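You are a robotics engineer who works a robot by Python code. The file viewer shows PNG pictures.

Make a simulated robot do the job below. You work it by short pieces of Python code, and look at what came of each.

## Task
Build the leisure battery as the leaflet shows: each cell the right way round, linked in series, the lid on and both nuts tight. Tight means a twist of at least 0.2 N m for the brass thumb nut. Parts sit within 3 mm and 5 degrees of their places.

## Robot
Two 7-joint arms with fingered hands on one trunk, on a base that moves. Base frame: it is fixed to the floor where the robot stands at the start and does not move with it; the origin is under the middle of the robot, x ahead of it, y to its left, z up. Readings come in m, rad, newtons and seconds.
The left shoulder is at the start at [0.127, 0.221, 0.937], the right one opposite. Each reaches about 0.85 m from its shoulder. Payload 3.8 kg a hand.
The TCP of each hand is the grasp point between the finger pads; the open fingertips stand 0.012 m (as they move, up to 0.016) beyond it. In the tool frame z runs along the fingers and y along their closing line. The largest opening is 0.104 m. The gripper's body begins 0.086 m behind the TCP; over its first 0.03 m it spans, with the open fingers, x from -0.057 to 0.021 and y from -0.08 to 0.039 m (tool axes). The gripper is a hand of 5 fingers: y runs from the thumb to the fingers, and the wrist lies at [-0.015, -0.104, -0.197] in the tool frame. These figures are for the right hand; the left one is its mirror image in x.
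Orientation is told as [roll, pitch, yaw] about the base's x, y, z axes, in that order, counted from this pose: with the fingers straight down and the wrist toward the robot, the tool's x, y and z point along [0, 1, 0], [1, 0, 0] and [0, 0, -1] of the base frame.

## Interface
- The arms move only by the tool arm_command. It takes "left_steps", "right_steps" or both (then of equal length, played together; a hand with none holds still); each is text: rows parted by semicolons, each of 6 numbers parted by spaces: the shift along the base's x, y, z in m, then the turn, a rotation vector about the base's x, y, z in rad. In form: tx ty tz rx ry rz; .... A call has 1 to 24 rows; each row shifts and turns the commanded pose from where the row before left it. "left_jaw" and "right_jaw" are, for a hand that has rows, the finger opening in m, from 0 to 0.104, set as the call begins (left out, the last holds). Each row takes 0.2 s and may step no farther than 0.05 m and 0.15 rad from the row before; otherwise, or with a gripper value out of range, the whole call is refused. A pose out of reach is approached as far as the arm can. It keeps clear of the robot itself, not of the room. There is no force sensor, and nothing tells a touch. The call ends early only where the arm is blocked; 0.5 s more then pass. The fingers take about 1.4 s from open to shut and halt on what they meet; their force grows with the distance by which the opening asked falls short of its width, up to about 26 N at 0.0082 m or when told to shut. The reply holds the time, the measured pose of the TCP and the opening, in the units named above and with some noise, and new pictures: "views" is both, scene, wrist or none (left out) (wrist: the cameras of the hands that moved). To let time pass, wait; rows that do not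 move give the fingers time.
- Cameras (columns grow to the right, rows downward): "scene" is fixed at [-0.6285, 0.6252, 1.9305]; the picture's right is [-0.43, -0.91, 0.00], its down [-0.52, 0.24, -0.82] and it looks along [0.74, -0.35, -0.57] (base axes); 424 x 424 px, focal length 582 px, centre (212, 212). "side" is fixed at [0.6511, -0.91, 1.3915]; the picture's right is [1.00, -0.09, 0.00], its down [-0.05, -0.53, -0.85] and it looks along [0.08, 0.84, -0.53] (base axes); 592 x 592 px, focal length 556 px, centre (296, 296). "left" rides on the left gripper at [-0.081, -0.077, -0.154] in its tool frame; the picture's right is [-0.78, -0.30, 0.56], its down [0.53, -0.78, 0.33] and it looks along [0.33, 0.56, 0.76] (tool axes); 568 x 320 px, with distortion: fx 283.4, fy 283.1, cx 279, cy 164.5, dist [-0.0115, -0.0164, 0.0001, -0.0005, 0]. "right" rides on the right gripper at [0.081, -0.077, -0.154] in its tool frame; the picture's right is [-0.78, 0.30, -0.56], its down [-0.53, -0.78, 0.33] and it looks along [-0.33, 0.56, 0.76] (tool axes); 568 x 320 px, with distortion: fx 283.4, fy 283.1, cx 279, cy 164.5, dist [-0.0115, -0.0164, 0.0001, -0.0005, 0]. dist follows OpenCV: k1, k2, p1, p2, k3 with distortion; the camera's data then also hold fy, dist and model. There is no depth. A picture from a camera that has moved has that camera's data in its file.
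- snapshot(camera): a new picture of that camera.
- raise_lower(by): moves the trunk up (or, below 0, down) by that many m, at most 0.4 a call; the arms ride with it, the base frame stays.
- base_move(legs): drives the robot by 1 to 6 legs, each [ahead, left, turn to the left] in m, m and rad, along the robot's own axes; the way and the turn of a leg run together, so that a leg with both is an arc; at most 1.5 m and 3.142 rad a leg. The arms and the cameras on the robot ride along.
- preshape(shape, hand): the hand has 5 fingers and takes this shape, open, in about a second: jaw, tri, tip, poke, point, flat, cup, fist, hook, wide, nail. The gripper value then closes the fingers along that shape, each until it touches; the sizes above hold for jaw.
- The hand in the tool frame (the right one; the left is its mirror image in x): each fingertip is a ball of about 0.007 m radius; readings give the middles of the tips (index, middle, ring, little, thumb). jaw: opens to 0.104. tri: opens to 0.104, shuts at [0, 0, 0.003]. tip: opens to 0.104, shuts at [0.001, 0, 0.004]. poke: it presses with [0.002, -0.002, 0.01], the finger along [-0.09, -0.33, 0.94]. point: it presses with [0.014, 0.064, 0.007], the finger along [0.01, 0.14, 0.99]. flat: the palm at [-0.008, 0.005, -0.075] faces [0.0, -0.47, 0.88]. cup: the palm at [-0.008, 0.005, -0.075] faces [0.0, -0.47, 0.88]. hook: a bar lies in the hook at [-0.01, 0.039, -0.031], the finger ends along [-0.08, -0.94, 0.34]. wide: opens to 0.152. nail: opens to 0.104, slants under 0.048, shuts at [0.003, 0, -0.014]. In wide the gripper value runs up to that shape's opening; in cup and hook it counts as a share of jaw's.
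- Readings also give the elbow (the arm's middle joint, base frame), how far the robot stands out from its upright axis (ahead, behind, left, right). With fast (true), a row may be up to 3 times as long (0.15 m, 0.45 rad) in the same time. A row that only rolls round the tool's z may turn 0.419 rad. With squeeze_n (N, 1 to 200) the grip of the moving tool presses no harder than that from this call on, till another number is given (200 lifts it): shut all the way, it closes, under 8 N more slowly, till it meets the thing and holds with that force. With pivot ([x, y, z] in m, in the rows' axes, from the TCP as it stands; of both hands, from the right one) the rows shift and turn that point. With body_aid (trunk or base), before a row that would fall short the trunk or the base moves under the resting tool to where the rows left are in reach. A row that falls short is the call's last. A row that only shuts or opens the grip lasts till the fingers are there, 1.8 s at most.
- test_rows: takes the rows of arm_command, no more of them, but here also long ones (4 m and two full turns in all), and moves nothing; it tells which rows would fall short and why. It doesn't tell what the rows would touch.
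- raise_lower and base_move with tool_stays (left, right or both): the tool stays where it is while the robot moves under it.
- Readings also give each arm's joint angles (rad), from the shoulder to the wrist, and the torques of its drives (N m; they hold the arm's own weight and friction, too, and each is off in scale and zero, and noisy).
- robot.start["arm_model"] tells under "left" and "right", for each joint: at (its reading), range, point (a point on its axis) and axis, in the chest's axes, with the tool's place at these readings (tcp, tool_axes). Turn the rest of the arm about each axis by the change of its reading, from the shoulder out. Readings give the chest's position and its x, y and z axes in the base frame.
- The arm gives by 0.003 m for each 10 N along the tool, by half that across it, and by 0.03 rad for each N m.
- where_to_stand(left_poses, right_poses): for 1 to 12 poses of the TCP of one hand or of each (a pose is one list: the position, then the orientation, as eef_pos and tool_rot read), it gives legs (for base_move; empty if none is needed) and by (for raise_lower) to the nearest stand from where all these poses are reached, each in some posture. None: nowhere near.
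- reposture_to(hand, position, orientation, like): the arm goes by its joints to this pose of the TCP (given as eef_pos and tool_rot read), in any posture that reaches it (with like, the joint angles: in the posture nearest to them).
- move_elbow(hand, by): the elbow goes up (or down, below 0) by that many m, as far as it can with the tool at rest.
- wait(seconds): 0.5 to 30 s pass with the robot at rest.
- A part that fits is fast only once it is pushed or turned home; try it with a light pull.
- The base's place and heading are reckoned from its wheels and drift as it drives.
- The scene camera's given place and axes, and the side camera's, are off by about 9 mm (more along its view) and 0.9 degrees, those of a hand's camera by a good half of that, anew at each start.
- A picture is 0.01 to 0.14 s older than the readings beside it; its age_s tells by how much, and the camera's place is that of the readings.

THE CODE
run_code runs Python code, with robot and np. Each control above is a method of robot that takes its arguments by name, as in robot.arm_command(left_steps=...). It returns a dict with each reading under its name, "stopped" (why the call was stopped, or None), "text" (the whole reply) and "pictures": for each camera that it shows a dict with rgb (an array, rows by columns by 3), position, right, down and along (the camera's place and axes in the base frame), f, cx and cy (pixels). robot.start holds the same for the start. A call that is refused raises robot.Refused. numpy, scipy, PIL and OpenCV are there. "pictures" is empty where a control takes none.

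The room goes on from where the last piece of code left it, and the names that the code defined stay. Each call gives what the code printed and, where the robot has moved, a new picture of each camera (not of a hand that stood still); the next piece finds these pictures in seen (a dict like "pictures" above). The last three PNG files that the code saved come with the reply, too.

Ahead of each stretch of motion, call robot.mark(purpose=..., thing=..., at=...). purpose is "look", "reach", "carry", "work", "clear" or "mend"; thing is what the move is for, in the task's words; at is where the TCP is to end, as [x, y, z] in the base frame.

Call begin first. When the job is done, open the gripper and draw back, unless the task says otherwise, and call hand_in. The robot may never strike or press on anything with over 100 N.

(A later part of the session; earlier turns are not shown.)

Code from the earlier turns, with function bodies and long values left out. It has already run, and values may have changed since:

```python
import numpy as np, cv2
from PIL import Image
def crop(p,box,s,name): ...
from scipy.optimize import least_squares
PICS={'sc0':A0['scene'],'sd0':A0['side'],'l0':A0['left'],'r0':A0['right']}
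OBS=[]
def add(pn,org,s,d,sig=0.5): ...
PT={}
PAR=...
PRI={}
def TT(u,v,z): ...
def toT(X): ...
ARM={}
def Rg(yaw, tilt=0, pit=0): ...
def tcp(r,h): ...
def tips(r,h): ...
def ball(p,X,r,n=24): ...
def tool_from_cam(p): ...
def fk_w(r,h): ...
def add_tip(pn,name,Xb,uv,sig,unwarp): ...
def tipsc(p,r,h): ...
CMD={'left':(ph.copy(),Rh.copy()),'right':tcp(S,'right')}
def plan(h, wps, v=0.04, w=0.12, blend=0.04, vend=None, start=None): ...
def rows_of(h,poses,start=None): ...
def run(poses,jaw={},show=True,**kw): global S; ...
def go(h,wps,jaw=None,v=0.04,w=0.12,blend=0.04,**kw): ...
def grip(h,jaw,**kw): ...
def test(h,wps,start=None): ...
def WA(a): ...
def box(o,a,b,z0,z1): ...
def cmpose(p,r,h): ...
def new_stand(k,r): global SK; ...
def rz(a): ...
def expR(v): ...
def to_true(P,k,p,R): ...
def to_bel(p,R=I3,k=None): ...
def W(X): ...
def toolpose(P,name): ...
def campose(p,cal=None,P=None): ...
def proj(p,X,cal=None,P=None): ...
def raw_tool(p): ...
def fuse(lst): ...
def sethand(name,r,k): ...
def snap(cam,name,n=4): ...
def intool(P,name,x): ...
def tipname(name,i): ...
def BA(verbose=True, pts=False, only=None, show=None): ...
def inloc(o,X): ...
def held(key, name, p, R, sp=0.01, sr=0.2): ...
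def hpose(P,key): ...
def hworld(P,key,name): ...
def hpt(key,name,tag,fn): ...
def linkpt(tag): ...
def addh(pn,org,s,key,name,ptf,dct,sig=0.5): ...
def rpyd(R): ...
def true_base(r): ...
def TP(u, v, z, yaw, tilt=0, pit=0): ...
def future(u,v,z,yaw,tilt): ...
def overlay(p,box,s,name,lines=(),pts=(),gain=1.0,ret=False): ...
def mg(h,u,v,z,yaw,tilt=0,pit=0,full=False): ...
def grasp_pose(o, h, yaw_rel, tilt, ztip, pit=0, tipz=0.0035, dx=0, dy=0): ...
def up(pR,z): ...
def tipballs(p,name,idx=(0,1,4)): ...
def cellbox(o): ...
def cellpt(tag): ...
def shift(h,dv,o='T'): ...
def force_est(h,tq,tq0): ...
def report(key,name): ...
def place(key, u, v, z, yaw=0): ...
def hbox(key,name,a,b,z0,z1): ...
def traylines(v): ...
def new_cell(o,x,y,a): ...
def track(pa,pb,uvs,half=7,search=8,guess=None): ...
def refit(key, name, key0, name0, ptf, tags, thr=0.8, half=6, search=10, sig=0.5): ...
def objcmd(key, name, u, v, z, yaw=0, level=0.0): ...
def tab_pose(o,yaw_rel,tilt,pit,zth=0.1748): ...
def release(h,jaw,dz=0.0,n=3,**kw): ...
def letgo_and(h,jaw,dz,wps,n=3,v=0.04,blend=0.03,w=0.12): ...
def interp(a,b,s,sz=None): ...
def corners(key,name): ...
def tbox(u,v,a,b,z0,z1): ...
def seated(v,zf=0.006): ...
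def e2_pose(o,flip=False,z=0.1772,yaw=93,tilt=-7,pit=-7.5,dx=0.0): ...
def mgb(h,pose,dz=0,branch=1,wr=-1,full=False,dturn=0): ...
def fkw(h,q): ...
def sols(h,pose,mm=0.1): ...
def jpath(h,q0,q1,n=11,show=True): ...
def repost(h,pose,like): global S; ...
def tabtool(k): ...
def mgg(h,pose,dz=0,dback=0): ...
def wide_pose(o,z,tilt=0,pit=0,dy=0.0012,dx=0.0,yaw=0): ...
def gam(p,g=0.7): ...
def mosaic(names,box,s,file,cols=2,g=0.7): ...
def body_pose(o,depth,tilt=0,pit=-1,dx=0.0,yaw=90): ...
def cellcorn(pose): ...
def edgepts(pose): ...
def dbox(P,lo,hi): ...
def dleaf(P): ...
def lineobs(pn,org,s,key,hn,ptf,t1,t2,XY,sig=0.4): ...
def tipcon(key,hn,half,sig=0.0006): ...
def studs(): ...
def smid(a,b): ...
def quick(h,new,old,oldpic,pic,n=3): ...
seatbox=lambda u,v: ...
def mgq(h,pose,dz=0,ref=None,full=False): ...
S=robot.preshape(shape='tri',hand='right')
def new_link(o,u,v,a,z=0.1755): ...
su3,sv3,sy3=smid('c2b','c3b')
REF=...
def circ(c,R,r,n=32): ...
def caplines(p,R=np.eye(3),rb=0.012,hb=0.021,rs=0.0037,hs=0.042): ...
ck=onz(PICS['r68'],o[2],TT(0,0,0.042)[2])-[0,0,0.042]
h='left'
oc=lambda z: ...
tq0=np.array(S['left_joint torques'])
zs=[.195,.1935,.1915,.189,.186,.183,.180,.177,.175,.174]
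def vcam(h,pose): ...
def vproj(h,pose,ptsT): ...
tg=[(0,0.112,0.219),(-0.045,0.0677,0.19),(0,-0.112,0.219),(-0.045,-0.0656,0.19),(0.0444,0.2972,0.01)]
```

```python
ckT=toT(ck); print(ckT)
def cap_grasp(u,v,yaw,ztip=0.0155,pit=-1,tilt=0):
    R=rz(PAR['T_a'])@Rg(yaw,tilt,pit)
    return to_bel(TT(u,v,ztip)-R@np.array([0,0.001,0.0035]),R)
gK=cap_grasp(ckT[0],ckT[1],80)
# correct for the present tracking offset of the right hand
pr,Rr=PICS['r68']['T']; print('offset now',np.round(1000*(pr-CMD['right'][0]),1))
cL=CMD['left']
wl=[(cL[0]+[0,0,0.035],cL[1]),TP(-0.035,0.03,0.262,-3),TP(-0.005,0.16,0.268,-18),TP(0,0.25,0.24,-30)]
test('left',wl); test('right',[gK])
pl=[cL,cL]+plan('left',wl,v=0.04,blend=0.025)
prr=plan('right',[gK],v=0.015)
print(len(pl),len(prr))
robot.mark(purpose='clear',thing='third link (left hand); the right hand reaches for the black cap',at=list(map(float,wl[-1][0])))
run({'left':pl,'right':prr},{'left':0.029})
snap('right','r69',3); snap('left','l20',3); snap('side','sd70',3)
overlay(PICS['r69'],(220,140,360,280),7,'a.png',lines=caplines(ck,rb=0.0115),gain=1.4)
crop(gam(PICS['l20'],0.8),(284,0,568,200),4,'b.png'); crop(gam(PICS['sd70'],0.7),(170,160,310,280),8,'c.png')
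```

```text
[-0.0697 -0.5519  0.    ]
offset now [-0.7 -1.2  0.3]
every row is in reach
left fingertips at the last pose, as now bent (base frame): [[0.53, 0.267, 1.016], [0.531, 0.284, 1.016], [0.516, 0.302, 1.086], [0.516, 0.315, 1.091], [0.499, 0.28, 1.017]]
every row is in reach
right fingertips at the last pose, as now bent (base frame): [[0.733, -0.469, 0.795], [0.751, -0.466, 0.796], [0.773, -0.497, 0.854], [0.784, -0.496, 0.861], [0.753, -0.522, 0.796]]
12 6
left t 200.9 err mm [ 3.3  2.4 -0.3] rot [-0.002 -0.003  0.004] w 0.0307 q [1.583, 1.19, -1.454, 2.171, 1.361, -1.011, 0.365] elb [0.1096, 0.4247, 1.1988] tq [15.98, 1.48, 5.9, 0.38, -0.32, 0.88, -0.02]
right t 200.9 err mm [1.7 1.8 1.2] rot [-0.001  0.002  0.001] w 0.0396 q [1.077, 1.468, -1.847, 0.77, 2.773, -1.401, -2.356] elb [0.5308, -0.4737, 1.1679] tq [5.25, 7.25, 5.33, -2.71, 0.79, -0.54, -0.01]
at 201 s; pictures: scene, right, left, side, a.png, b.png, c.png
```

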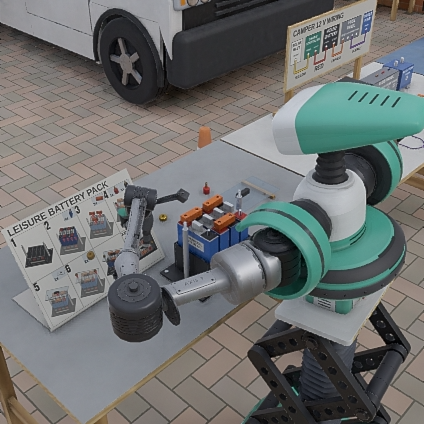

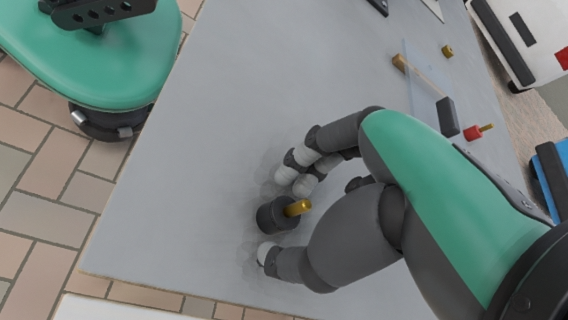

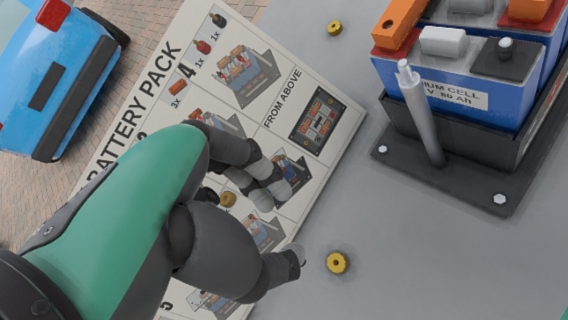

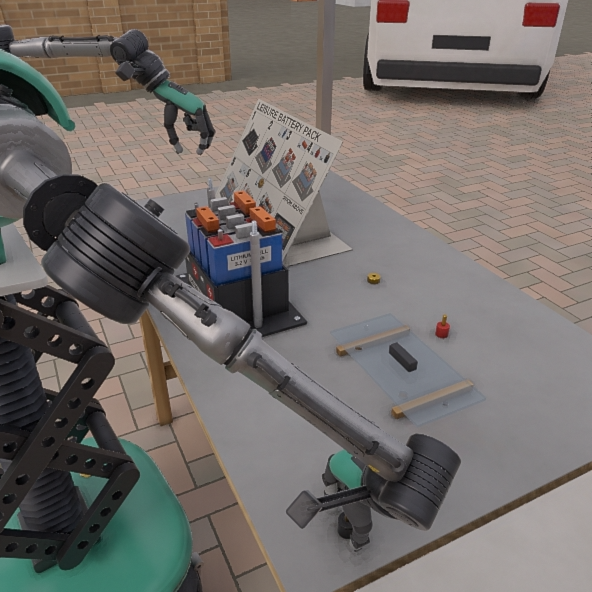

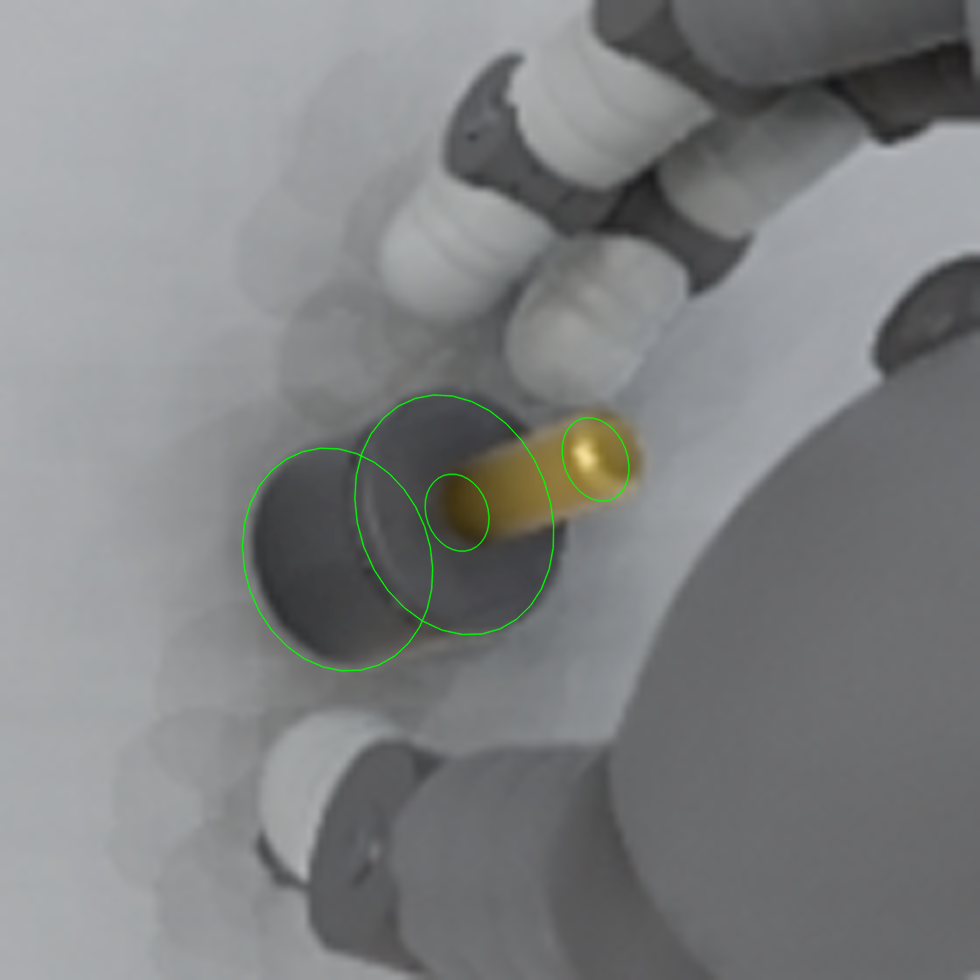

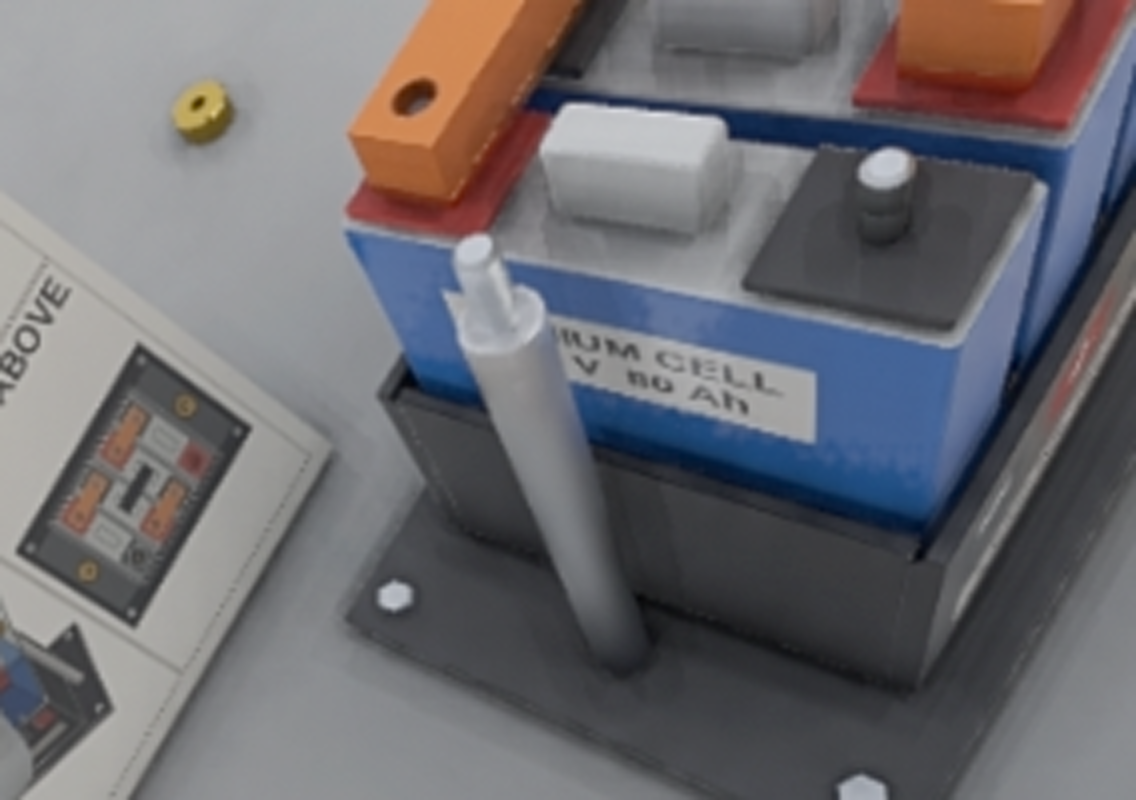

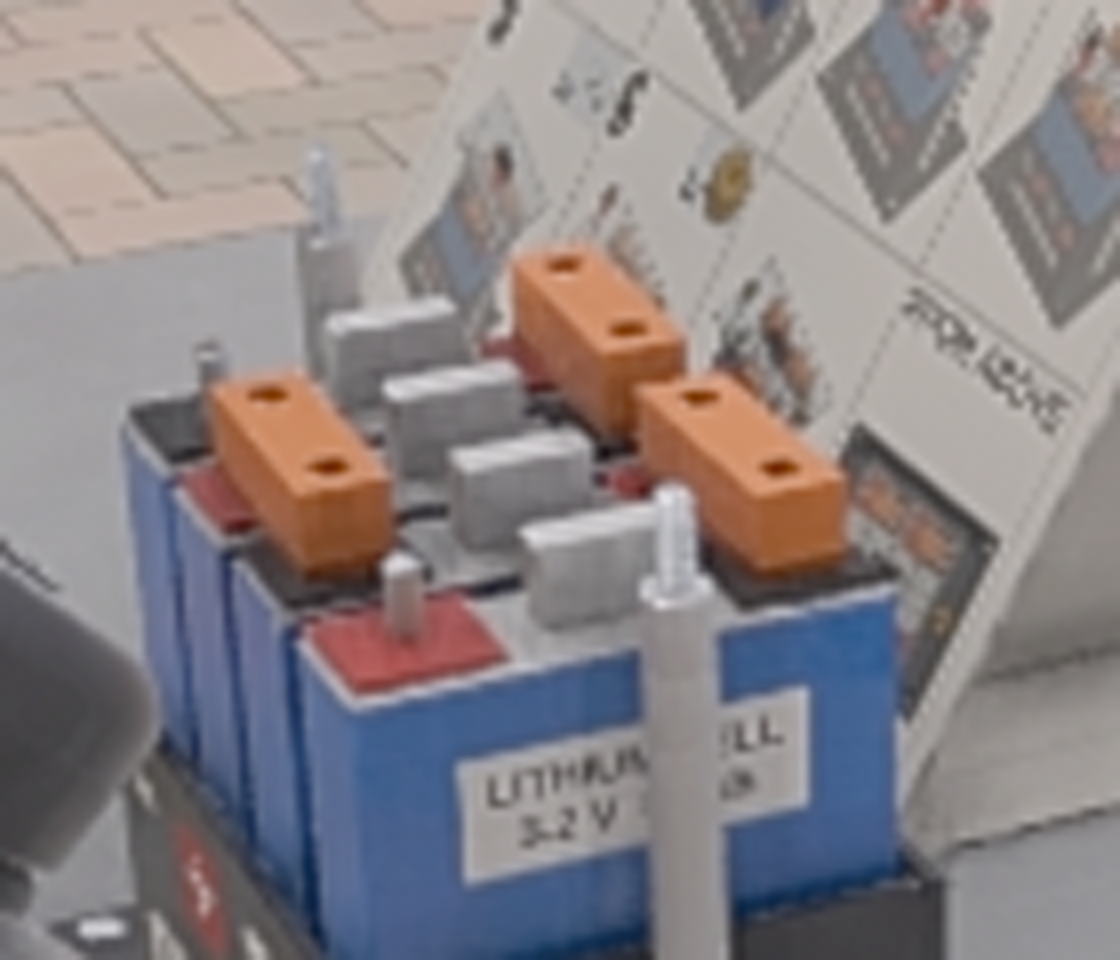

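```python
from scipy.ndimage import map_coordinates, gaussian_filter
def sil(campos,p,R,r,h0,h1,n=40,parts='stb'):
    # outline of an upright cylinder seen from above: sides (s), far top arc (t), near bottom arc (b), near top arc (n); gives points and a point just inside
    q=R.T@(campos-p); D=np.hypot(q[0],q[1]); a0=np.arctan2(q[1],q[0]); da=np.arccos(min(r/D,1)); P=[];I=[]
    cv=lambda a,rr,h:np.array([rr*np.cos(a),rr*np.sin(a),h])
    if 't' in parts:
        for a in np.linspace(a0+da,a0+2*np.pi-da,n//2): P.append(cv(a,r,h1)); I.append(cv(a+1e-3,r,h1))
    if 'n' in parts:
        for a in np.linspace(a0-da,a0+da,n//2): P.append(cv(a,r,h1)); I.append(cv(a+1e-3,r,h1))
    if 'b' in parts:
        for a in np.linspace(a0-da,a0+da,n//2): P.append(cv(a,r,h0)); I.append(cv(a+1e-3,r,h0))
    if 's' in parts:
        for a,sg in((a0+da,1),(a0-da,-1)):
            for hh in np.linspace(h0,h1,n//4+2)[1:-1]: P.append(cv(a,r,hh)); I.append(cv(a,r,hh+sg*1e-5))
    return np.array(P),np.array(I)
def edge_find(pic,uv,nrm,rng=2.5,score=None):
    im=pic['rgb'].astype(float); t=np.arange(-rng-1,rng+1.01,0.1)
    X=uv[:,None,:]+t[None,:,None]*nrm[:,None,:]-0.5
    pr=np.stack([map_coordinates(im[...,c],[X[...,1],X[...,0]],order=3,mode='nearest') for c in range(3)],-1)
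    g=pr[:,10:]-pr[:,:-10]; g=np.linalg.norm(g,axis=-1) if score is None else score(g)
    tt=(t[10:]+t[:-10])/2; g=g*np.exp(-0.5*(tt/(rng*1.2))**2); i=g.argmax(1)
    return tt[i],g.max(1)
def fit_cyl(views,x0,build,prior,it=3,rng=2.5,gmin=18,draw=None,masks={}):
    # views: picture names; build(x,name)-> list of (p,R,r,h0,h1,parts)
    x=np.array(x0,float)
    for k in range(it):
        E=[]
        for pn in views:
            pic=PICS[pn]; Rc,tc=campose(pic)
            for j,(p,R,r,h0,h1,parts) in enumerate(build(x,pn)):
                P,I=sil(tc,p,R,r,h0,h1,parts=parts); a=proj(pic,p+P@R.T); b=proj(pic,p+I@R.T); tg=b-a; tg/=np.linalg.norm(tg,axis=1)[:,None]; nr=np.c_[tg[:,1],-tg[:,0]]
                t,g=edge_find(pic,a,nr,rng if k==0 else min(rng,1.5)); ok=g>gmin; e=a+t[:,None]*nr
                if pn in masks: ok&=masks[pn](e,j)
                E.append((pn,j,parts,ok,e,nr))
        def f(x):
            r_=[(x-np.array(x0))/np.array(prior)]
            B={pn:build(x,pn) for pn in views}
            for pn,j,parts,ok,e,nr in E:
                p,R,r,h0,h1,_=B[pn][j]; P,I=sil(campose(PICS[pn])[1],p,R,r,h0,h1,parts=parts)
                r_.append((((proj(PICS[pn],p+P@R.T)-e)*nr).sum(1)/0.35)[ok])
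            return np.concatenate(r_)
        s=least_squares(f,x,loss='cauchy',x_scale=np.array(prior)); x=s.x
    sd=np.sqrt(np.diag(np.linalg.pinv(s.jac.T@s.jac)))
    if draw:
        for pn,(bx,sc,fn) in draw.items():
            L=[]
            for p,R,r,h0,h1,parts in build(x,pn): L+=[circ(p+R@[0,0,h0],R,r),circ(p+R@[0,0,h1],R,r)]
            im=overlay(PICS[pn],bx,sc,fn,lines=L,gain=1.4,ret=True)
            for pn_,j,parts,ok,e,nr in E:
                if pn_==pn:
                    for q in e[ok]: cv2.circle(im,tuple(int(round(z)) for z in (q-bx[:2])*sc-.5),2,(255,0,255),-1)
            Image.fromarray(im).save(fn)
    return x,sd,np.median(np.abs(s.fun[len(x):]))*0.35
I3=np.eye(3)
def bcap(x,pn):
    p=np.array(x[:3])+(np.array(x[7:10]) if pn=='r69' else 0)
    return [(p,I3,x[3],0,x[4],'stb'),(p,I3,x[5],x[4]+0.006,x[6],'st')]
x0=list(ck)+[0.0115,0.021,0.0037,0.042,0,0,0]
x,sd,md=fit_cyl(['r68','r69'],x0,bcap,[.003,.003,.0007,.001,.002,.001,.002,.0007,.0007,.0005],draw={'r68':((215,200,285,260),14,'a.png'),'r69':((245,180,325,245),13,'b.png')})
print(toT(x[:3]),x[3:],sd,md)
t,Rt=toolpose(PAR,'r69'); print('cap base in tool',Rt.T@(x[:3]+x[7:10]-t), 'axis',Rt.T@[0,0,1])
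```

```text
[-0.0699 -0.5521  0.0001] [0.0115 0.0217 0.004  0.0421 0.0005 0.0012 0.0002] [0.0002 0.0003 0.0007 0.0001 0.0003 0.     0.0003 0.0002 0.0003 0.0005] 0.11986422615212793
cap base in tool [0.0007 0.0006 0.0199] axis [ 0.0013  0.0169 -0.9999]
at 201 s; pictures: a.png, b.png
```

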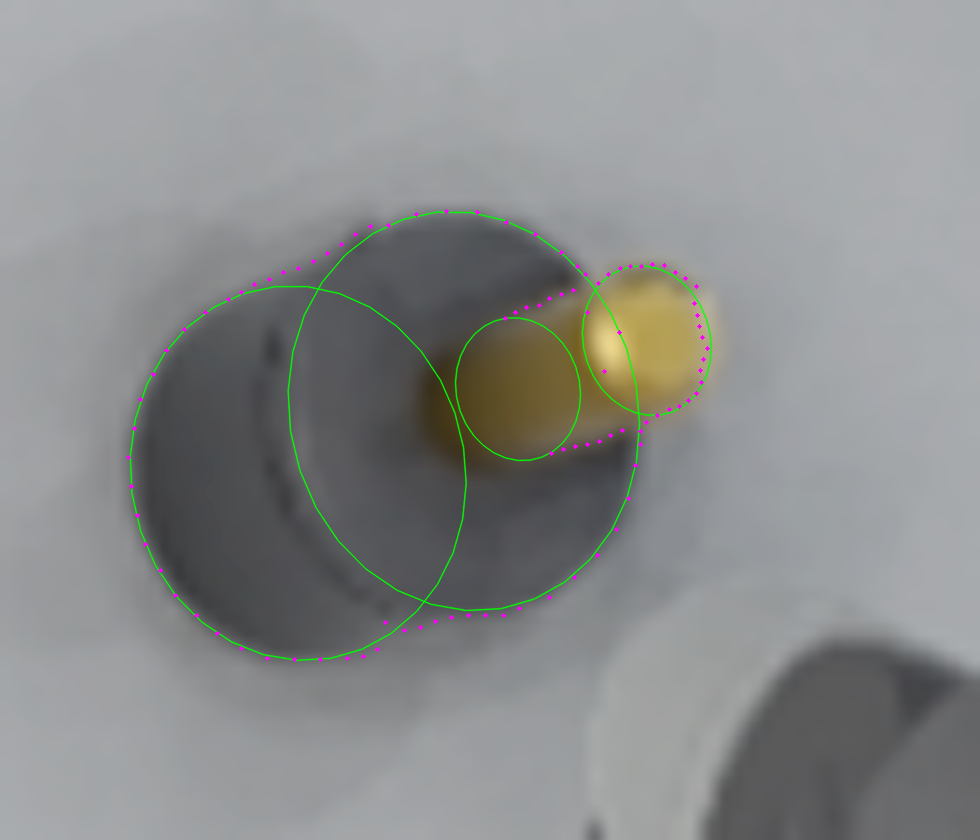

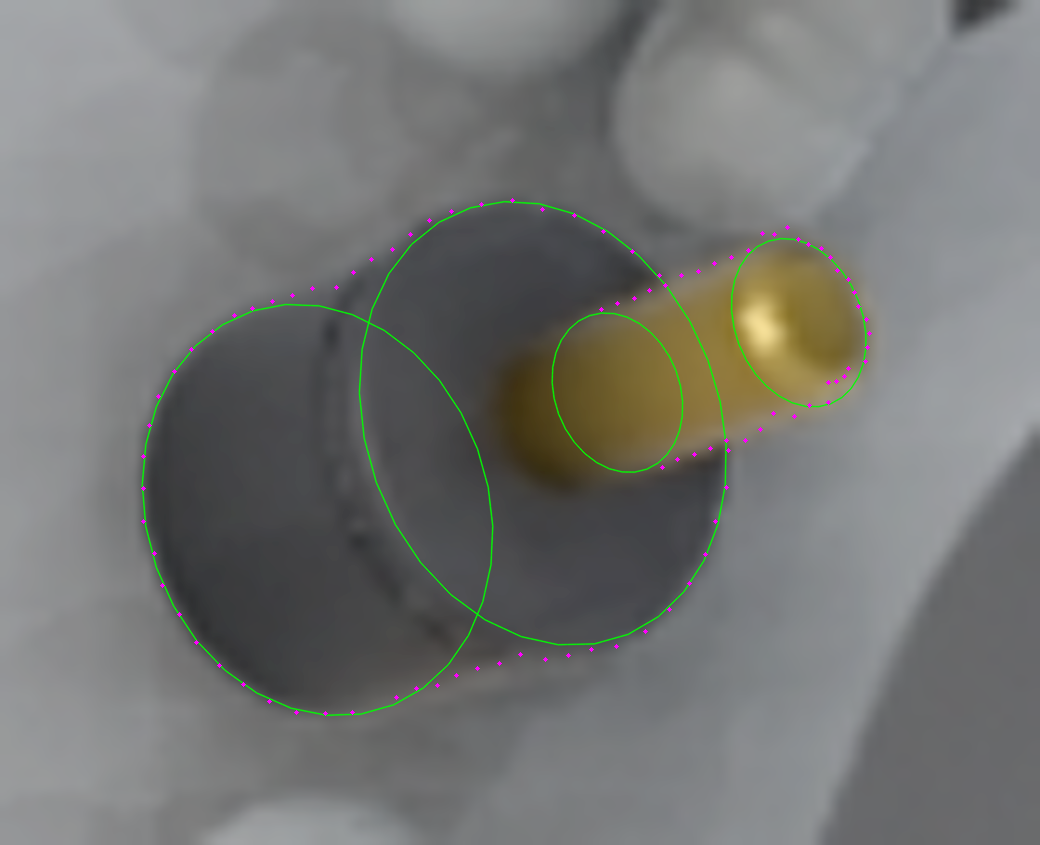

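```python
h='right'
robot.mark(purpose='reach',thing='black terminal cap',at=list(map(float,CMD[h][0])))
grip(h,0.0,squeeze_n=14)
snap('right','r70',4)
print(S['right_fingertips'])
CAPD=[0.0115,0.0217,0.004,0.0421]
def capparts(p,R,pb='stb'): return [(p,R,CAPD[0],0,CAPD[1],pb),(p,R,CAPD[2],CAPD[1]+0.006,CAPD[3],'st')]
def fit_heldcap(pn,pt,Rt_,sp=(.001,.001,.001),sr=0.05,box=(245,180,325,245),fn='a.png',mask=None):
    t,Rt=toolpose(PAR,pn)
    def b(x,_): 
        R=Rt@expR(np.r_[x[3:5],0])@Rt_; c=t+Rt@(pt+x[:3])+Rt@Rt_@[0,0,0.016]
        return capparts(c-R@[0,0,0.016],R)
    x,sd,md=fit_cyl([pn],np.zeros(5),b,list(sp)+[sr,sr],draw={pn:(box,13,fn)},masks={} if mask is None else {pn:mask})
    p,R=b(x,pn)[0][:2]; print('d',np.round(x,4),'sd',np.round(sd,4),'med',round(md,2))
    pT,RT=Rt.T@(p-t),Rt.T@R; print('base in tool',pT,'axis in tool',RT[:,2],'| in T',toT(p),'axis',rz(-PAR['T_a'])@R[:,2])
    tp=(PICS[pn]['tips'][[0,1,4]]-pT)@RT; print('tip radii',np.hypot(tp[:,0],tp[:,1]),'heights',tp[:,2])
    return pT,RT
t,Rt=toolpose(PAR,'r69'); cp0=Rt.T@(x[:3]+x[7:10]-t); cR0=Rt.T@I3
cp1,cR1=fit_heldcap('r70',cp0,cR0)
```

```text
right t 202.9 err mm [1.7 1.7 1.1] rot [-0.001  0.002  0.001] w 0.0134 q [1.077, 1.468, -1.847, 0.77, 2.773, -1.401, -2.356] elb [0.5308, -0.4737, 1.1679] tq [5.18, 7.1, 5.48, -3.19, 0.88, -0.57, 0.03]
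[[0.0097, 0.0109, 0.0034], [-0.0089, 0.0136, 0.0036], [-0.0252, -0.0073, -0.0612], [-0.0364, -0.0078, -0.0666], [0.0002, -0.0166, 0.0035]]
d [-0.002  -0.0012 -0.      0.0265 -0.0013] sd [0.0003 0.0003 0.0006 0.0057 0.0062] med 0.16
base in tool [-0.0013 -0.0009  0.0199] axis in tool [ 0.0026  0.0433 -0.9991] | in T [-0.0674 -0.5531  0.0002] axis [0.0032 0.0263 0.9996]
tip radii [0.0156 0.0158 0.0164] heights [0.017  0.0169 0.0157]
at 203 s; pictures: scene, right, side, a.png
```

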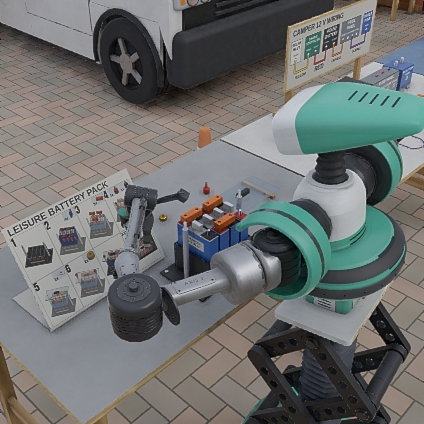

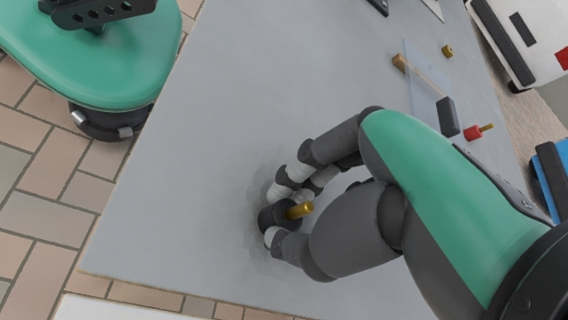

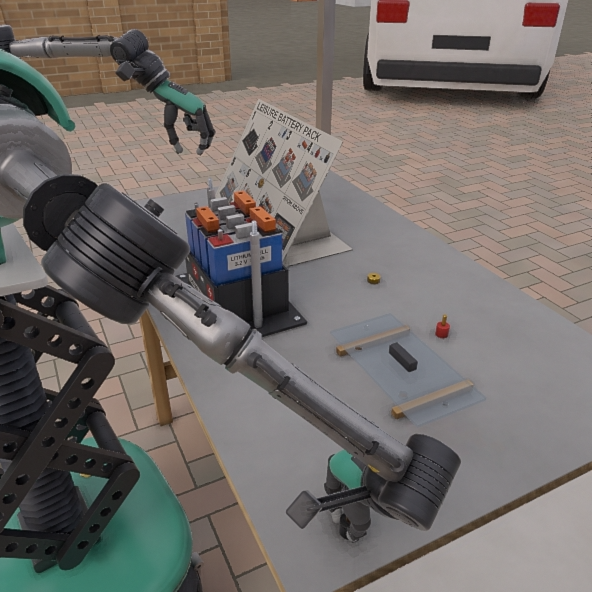

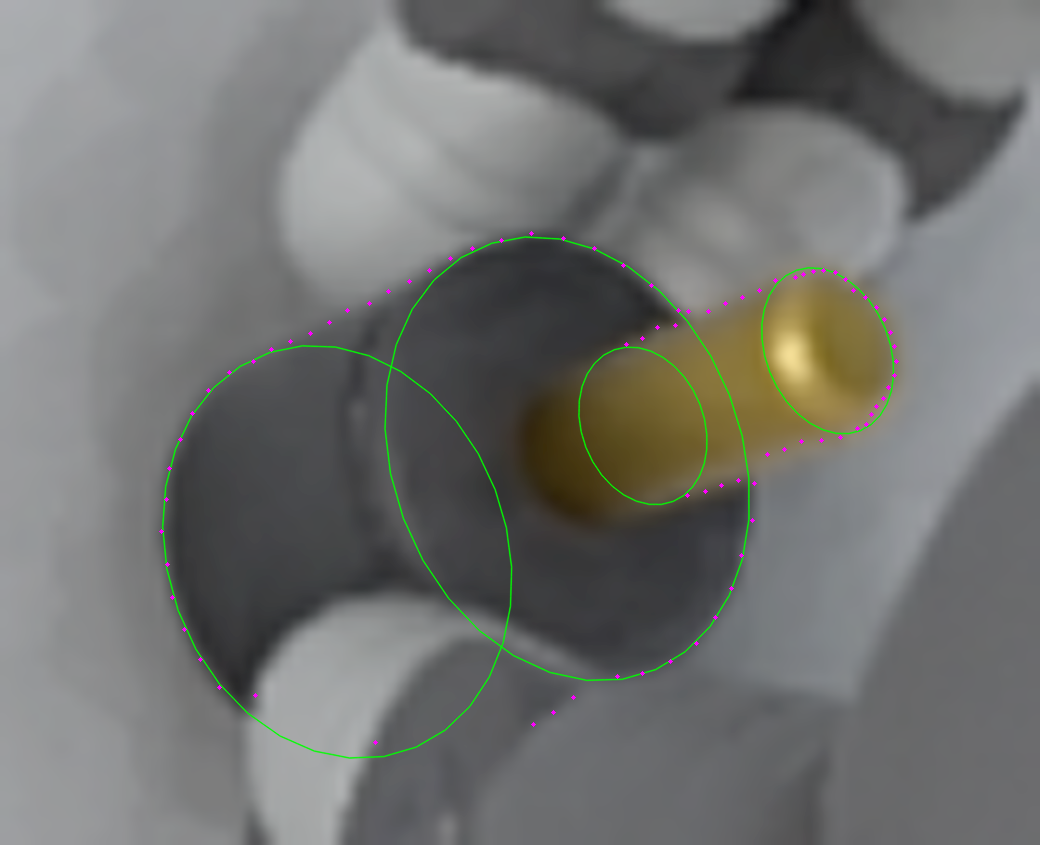

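```python
def cappose(pT,RT,u,v,z,yaw):
    # believed tool pose that stands the held round part upright with its base at (u,v,z); yaw is the hand's
    R=rz(PAR['T_a'])@Rg(yaw); a=R@RT[:,2]; ax=np.cross(a,[0,0,1]); R=expR(ax/max(np.linalg.norm(ax),1e-9)*np.arcsin(np.linalg.norm(ax)))@R
    return to_bel(TT(u,v,z)-R@pT,R)
c1=toT(PT['c1b']); c4=toT(PT['c4b']); print(c1,c4)
c=CMD[h]
wp=[(c[0]+[0,0,0.06],c[1]),TP(-0.06,-0.36,0.235,100),TP(-0.055,-0.15,0.27,122),TP(-0.047,0.04,0.262,135),cappose(cp1,cR1,c1[0],c1[1],0.222,135)]
print([mgq(h,w) for w in wp]); 
P=plan(h,wp,v=0.045,w=0.13,blend=0.04); print(len(P))
test(h,wp)
```

```text
[-0.0452  0.0677  0.1916] [-0.0447 -0.0656  0.1916]
[0.32, 0.48, 0.45, 0.64, 0.68]
19
every row is in reach
right fingertips at the last pose, as now bent (base frame): [[0.527, 0.087, 1.019], [0.531, 0.104, 1.019], [0.559, 0.11, 1.083], [0.565, 0.119, 1.089], [0.556, 0.084, 1.019]]
at 203 s; pictures: scene, side
```

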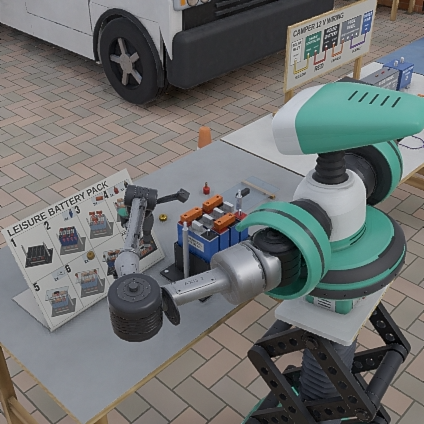

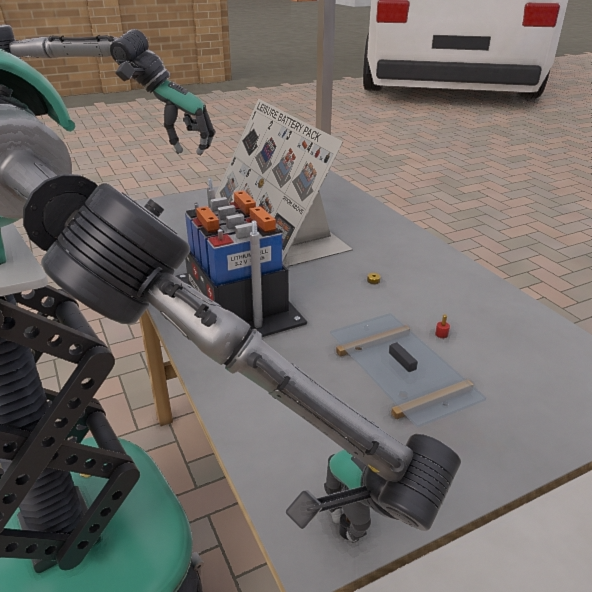

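```python
wp[-1]=cappose(cp1,cR1,c1[0],c1[1],0.212,135)
robot.mark(purpose='carry',thing='black terminal cap',at=list(map(float,wp[-1][0])))
go(h,wp,v=0.045,w=0.13,blend=0.04)
snap('right','r71',4); snap('left','l21',4); snap('side','sd71',3)
cp2,cR2=fit_heldcap('r71',cp1,cR1)
print(REF)
overlay(PICS['r71'],(0,0,568,320),2,'b.png',pts=[PT[k] for k in REF if k in PT],gain=1.3)
overlay(PICS['l21'],(368,0,568,130),6,'c.png',pts=[PT[k] for k in REF if k in PT],gain=1.3)
```

```text
right t 207.2 err mm [ 2.8  2.8 -1. ] rot [-0.004 -0.003  0.003] w 0.0129 q [1.477, 0.679, -1.368, 1.778, 2.077, -1.393, -1.145] elb [0.6361, -0.2648, 1.1712] tq [13.92, 0.0, 10.75, 0.22, 1.05, 0.43, -0.06]
d [-0.0017  0.0003  0.0008  0.0014  0.0277] sd [0.0004 0.0004 0.0007 0.0061 0.0069] med 0.17
base in tool [-0.0026 -0.0007  0.0207] axis in tool [-0.025   0.0447 -0.9987] | in T [-0.0406  0.0698  0.2108] axis [0.0169 0.0246 0.9996]
tip radii [0.0155 0.0147 0.0183] heights [0.0171 0.0179 0.0171]
[array([0.5435, 0.0885, 0.9722]), array([0.5601, 0.0464, 0.9722]), array([0.5758, 0.0059, 0.9722]), array([ 0.593 , -0.0352,  0.9722]), array([0.5691, 0.1465, 0.9996]), array([ 0.6517, -0.0621,  0.9996]), array([0.6281, 0.1203, 0.9786]), array([0.6432, 0.0793, 0.9786]), array([0.6589, 0.0377, 0.9787]), array([ 0.6756, -0.0027,  0.9787]), array([0.6341, 0.1861, 0.7899]), array([0.4947, 0.1309, 0.7899]), array([ 0.5867, -0.1017,  0.7899])]
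Traceback (most recent call last):
  File "code159", line 7, in <module>
    overlay(PICS['r71'],(0,0,568,320),2,'b.png',pts=[PT[k] for k in REF if k in PT],gain=1.3)
                                                                           ^^^^^^^
TypeError: unhashable type: 'numpy.ndarray'
at 207 s; pictures: scene, right, side, a.png
```

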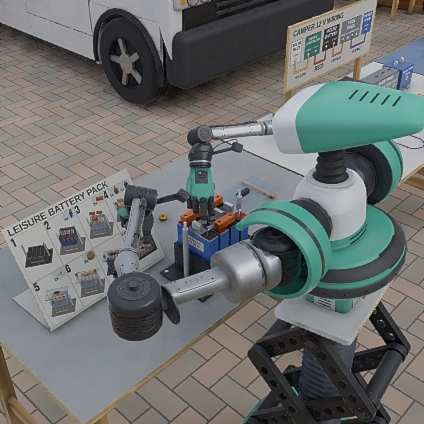

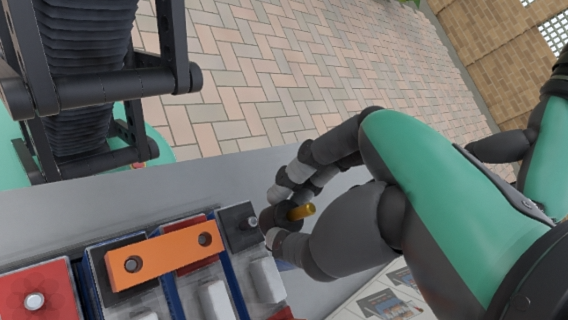

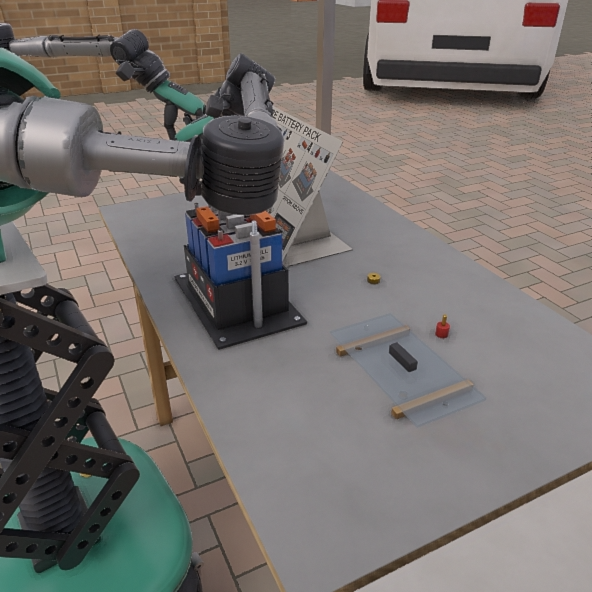

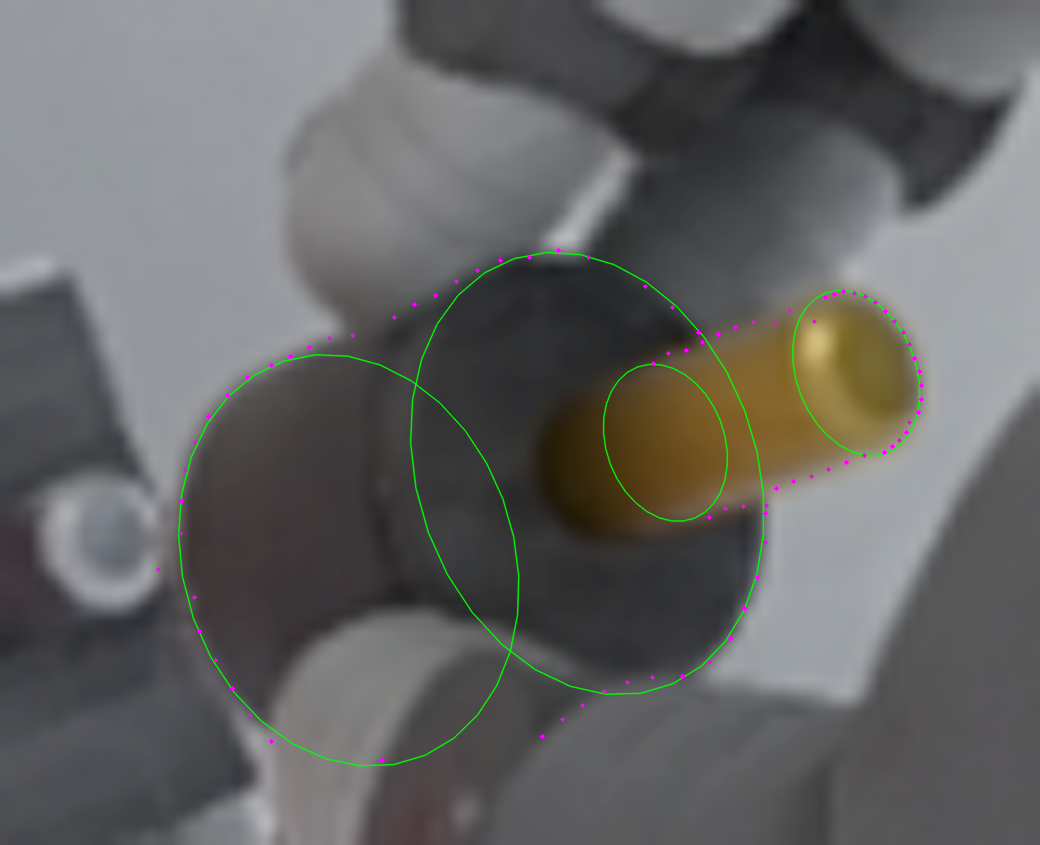

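```python
t,Rt=toolpose(PAR,'r71'); pw,Rw=t+Rt@cp2,Rt@cR2
L=[circ(pw,Rw,0.0115),circ(pw+Rw@[0,0,0.0217],Rw,0.0115),circ(pw+Rw@[0,0,0.0421],Rw,0.004)]
overlay(PICS['r71'],(0,190,330,320),4,'b.png',pts=REF,gain=1.3)
overlay(PICS['l21'],(368,0,568,130),6,'c.png',pts=REF,lines=L,gain=1.5)
print(S['right_fingertips'])
```

```text
[[0.0094, 0.0095, 0.0037], [-0.0089, 0.0136, 0.0036], [-0.0249, -0.0057, -0.065], [-0.0373, -0.0059, -0.0705], [-0.002, -0.0181, 0.0028]]
at 207 s; pictures: b.png, c.png
```

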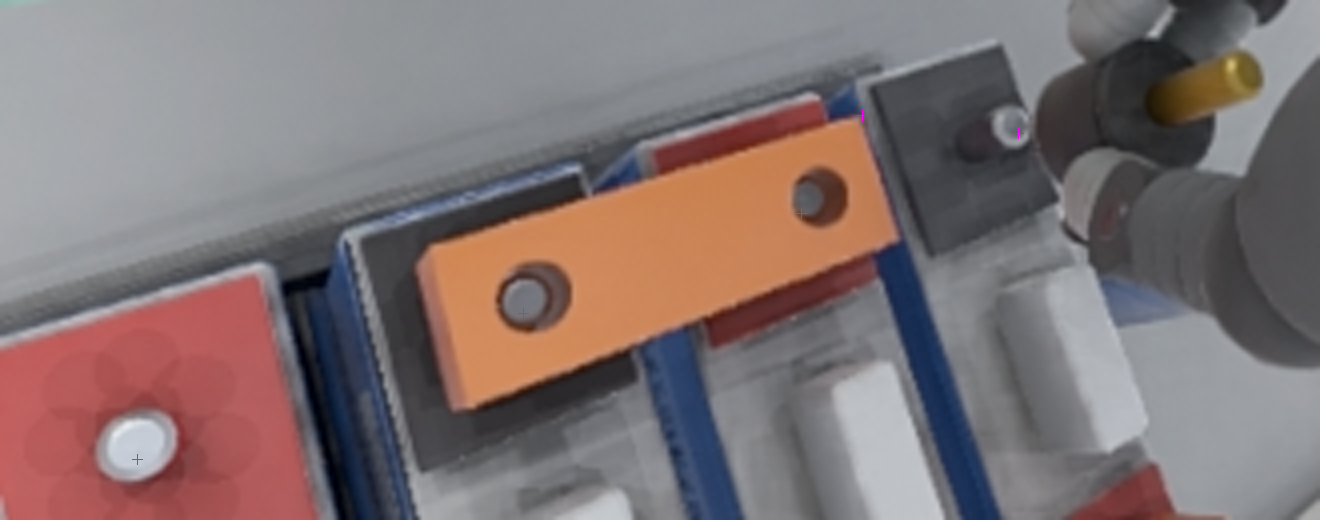

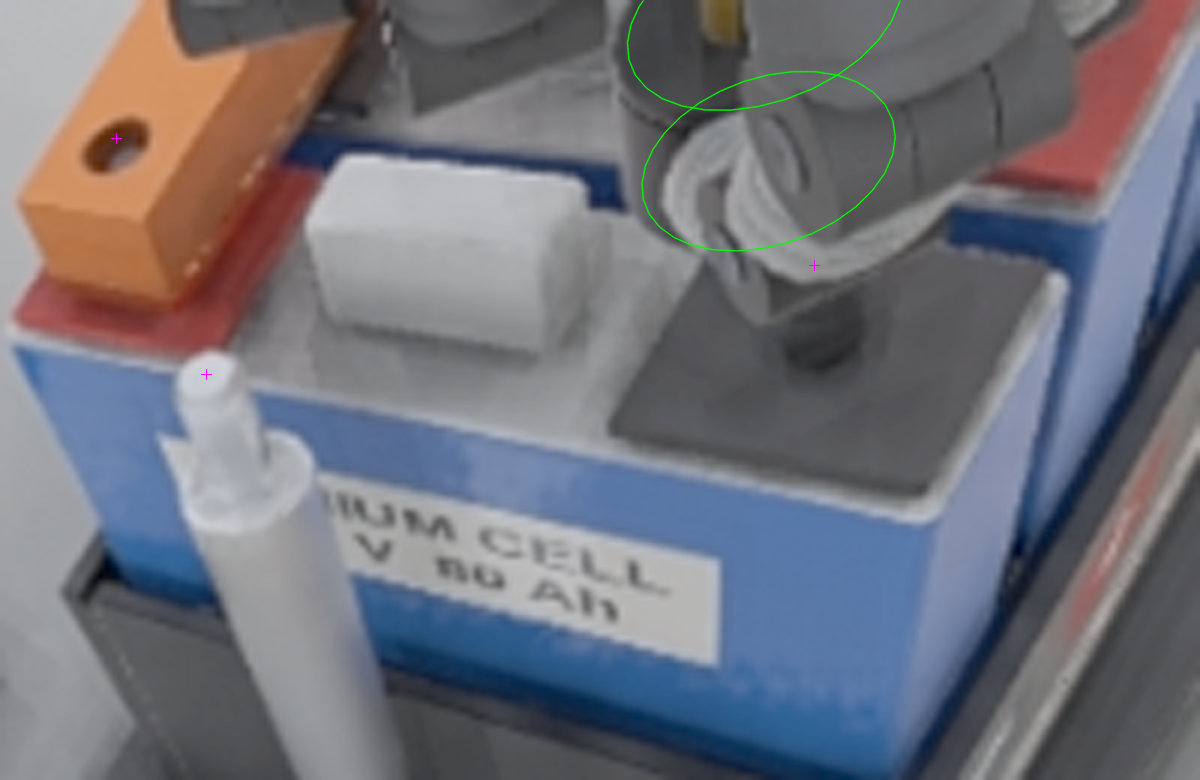

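```python
add('r71',(245,180),13,{'c1b':(103,541)},0.3)
add('r71',(0,190),4,{'c4b':(138,445),'c3b':(523,301),'c2b':(806,201)},0.5)
add('l20',(284,0),4,{'c1b':(886,168),'pL':(474,249),'P1a':(413,97),'nutB':(200,104)},0.5)
print([k for k in PT if k.startswith('P1') or k.startswith('b') or k.startswith('nut')], toT(PT['P1a']), toT(PT['nutB']))
BA(only=['r71','l20'],show=['zzz'])
print([round(PAR['r71#%d'%i],4) for i in range(6)],[round(PAR['l20#%d'%i],4) for i in range(6)])
```

```text
['bBL', 'bBR', 'bFL', 'bFR', 'nutA', 'nutB', 'P1a', 'P1b', 'P1tpp', 'P1tpm', 'P1tmp', 'P1tmm', 'P1opp', 'P1opm', 'P1omp', 'P1omm'] [0.0452 0.0661 0.198 ] [ 0.2926 -0.0568  0.011 ]

res r71 c1b [ 0.8594 -0.1998]
res r71 c2b [-1.6461  0.7483]
res l20 c1b [-0.5525  1.794 ]
res l20 P1a [ 0.4666 -1.5401]
res l20 nutB [-1.3141  0.5911]
rms 1.8654642251091096
[np.float64(0.0016), np.float64(0.0003), np.float64(0.0006), np.float64(0.0003), np.float64(-0.0), np.float64(0.0002)] [np.float64(-0.0001), np.float64(0.0008), np.float64(-0.0007), np.float64(0.002), np.float64(-0.0005), np.float64(0.0007)]
at 207 s; pictures: none, as the robot has not moved
```

```python
OBS[:]=[o for o in OBS if not(o[0]=='l20' and o[1] in('nutB',)) and not (o[0]=='r71' and o[1]=='c2b')]
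crop(gam(PICS['l20'],0.8),(480,20,540,80),14,'a.png')
BA(only=['r71','l20'],show=['c1b'])
print(toT(PT['c1b']))
print([round(PAR['r71#%d'%i],4) for i in range(6)],[round(PAR['l20#%d'%i],4) for i in range(6)])
# the left hand has not moved: l21 shares the pose of l20
PICS['l21']['T']=PICS['l20']['T']
for i in range(6): PAR['l21#%d'%i]=PAR['l20#%d'%i]; PRI['l21#%d'%i]=PRI['l20#%d'%i]
print(track(PICS['l20'],PICS['l21'],[np.array([402.5,62.3]),np.array([382.7,149.])]))
t,Rt=toolpose(PAR,'r71'); pw,Rw=t+Rt@cp2,Rt@cR2; print(toT(pw))
L=[circ(pw,Rw,0.0115),circ(pw+Rw@[0,0,0.0217],Rw,0.0115),circ(pw+Rw@[0,0,0.0421],Rw,0.004),circ(pw+Rw@[0,0,0.0217],Rw,0.004)]
overlay(PICS['l21'],(450,0,540,70),12,'c.png',pts=[PT['c1b']],lines=L,gain=1.5)
```

```text
res l20 c1b [-0.7226  1.9151]
res l20 P1a [ 0.2867 -1.3705]
rms 1.5493397854701292
[-0.0452  0.0677  0.1916]
[np.float64(0.0016), np.float64(0.0004), np.float64(0.0012), np.float64(0.0002), np.float64(-0.0001), np.float64(0.0002)] [np.float64(0.0001), np.float64(0.0007), np.float64(-0.0009), np.float64(0.001), np.float64(-0.0004), np.float64(-0.0005)]
[(array([402.3405,  62.4843]), np.float32(0.9821509)), (array([382.4417, 149.0025]), np.float32(0.99583465))]
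[-0.039   0.0695  0.212 ]
at 207 s; pictures: a.png, c.png
```

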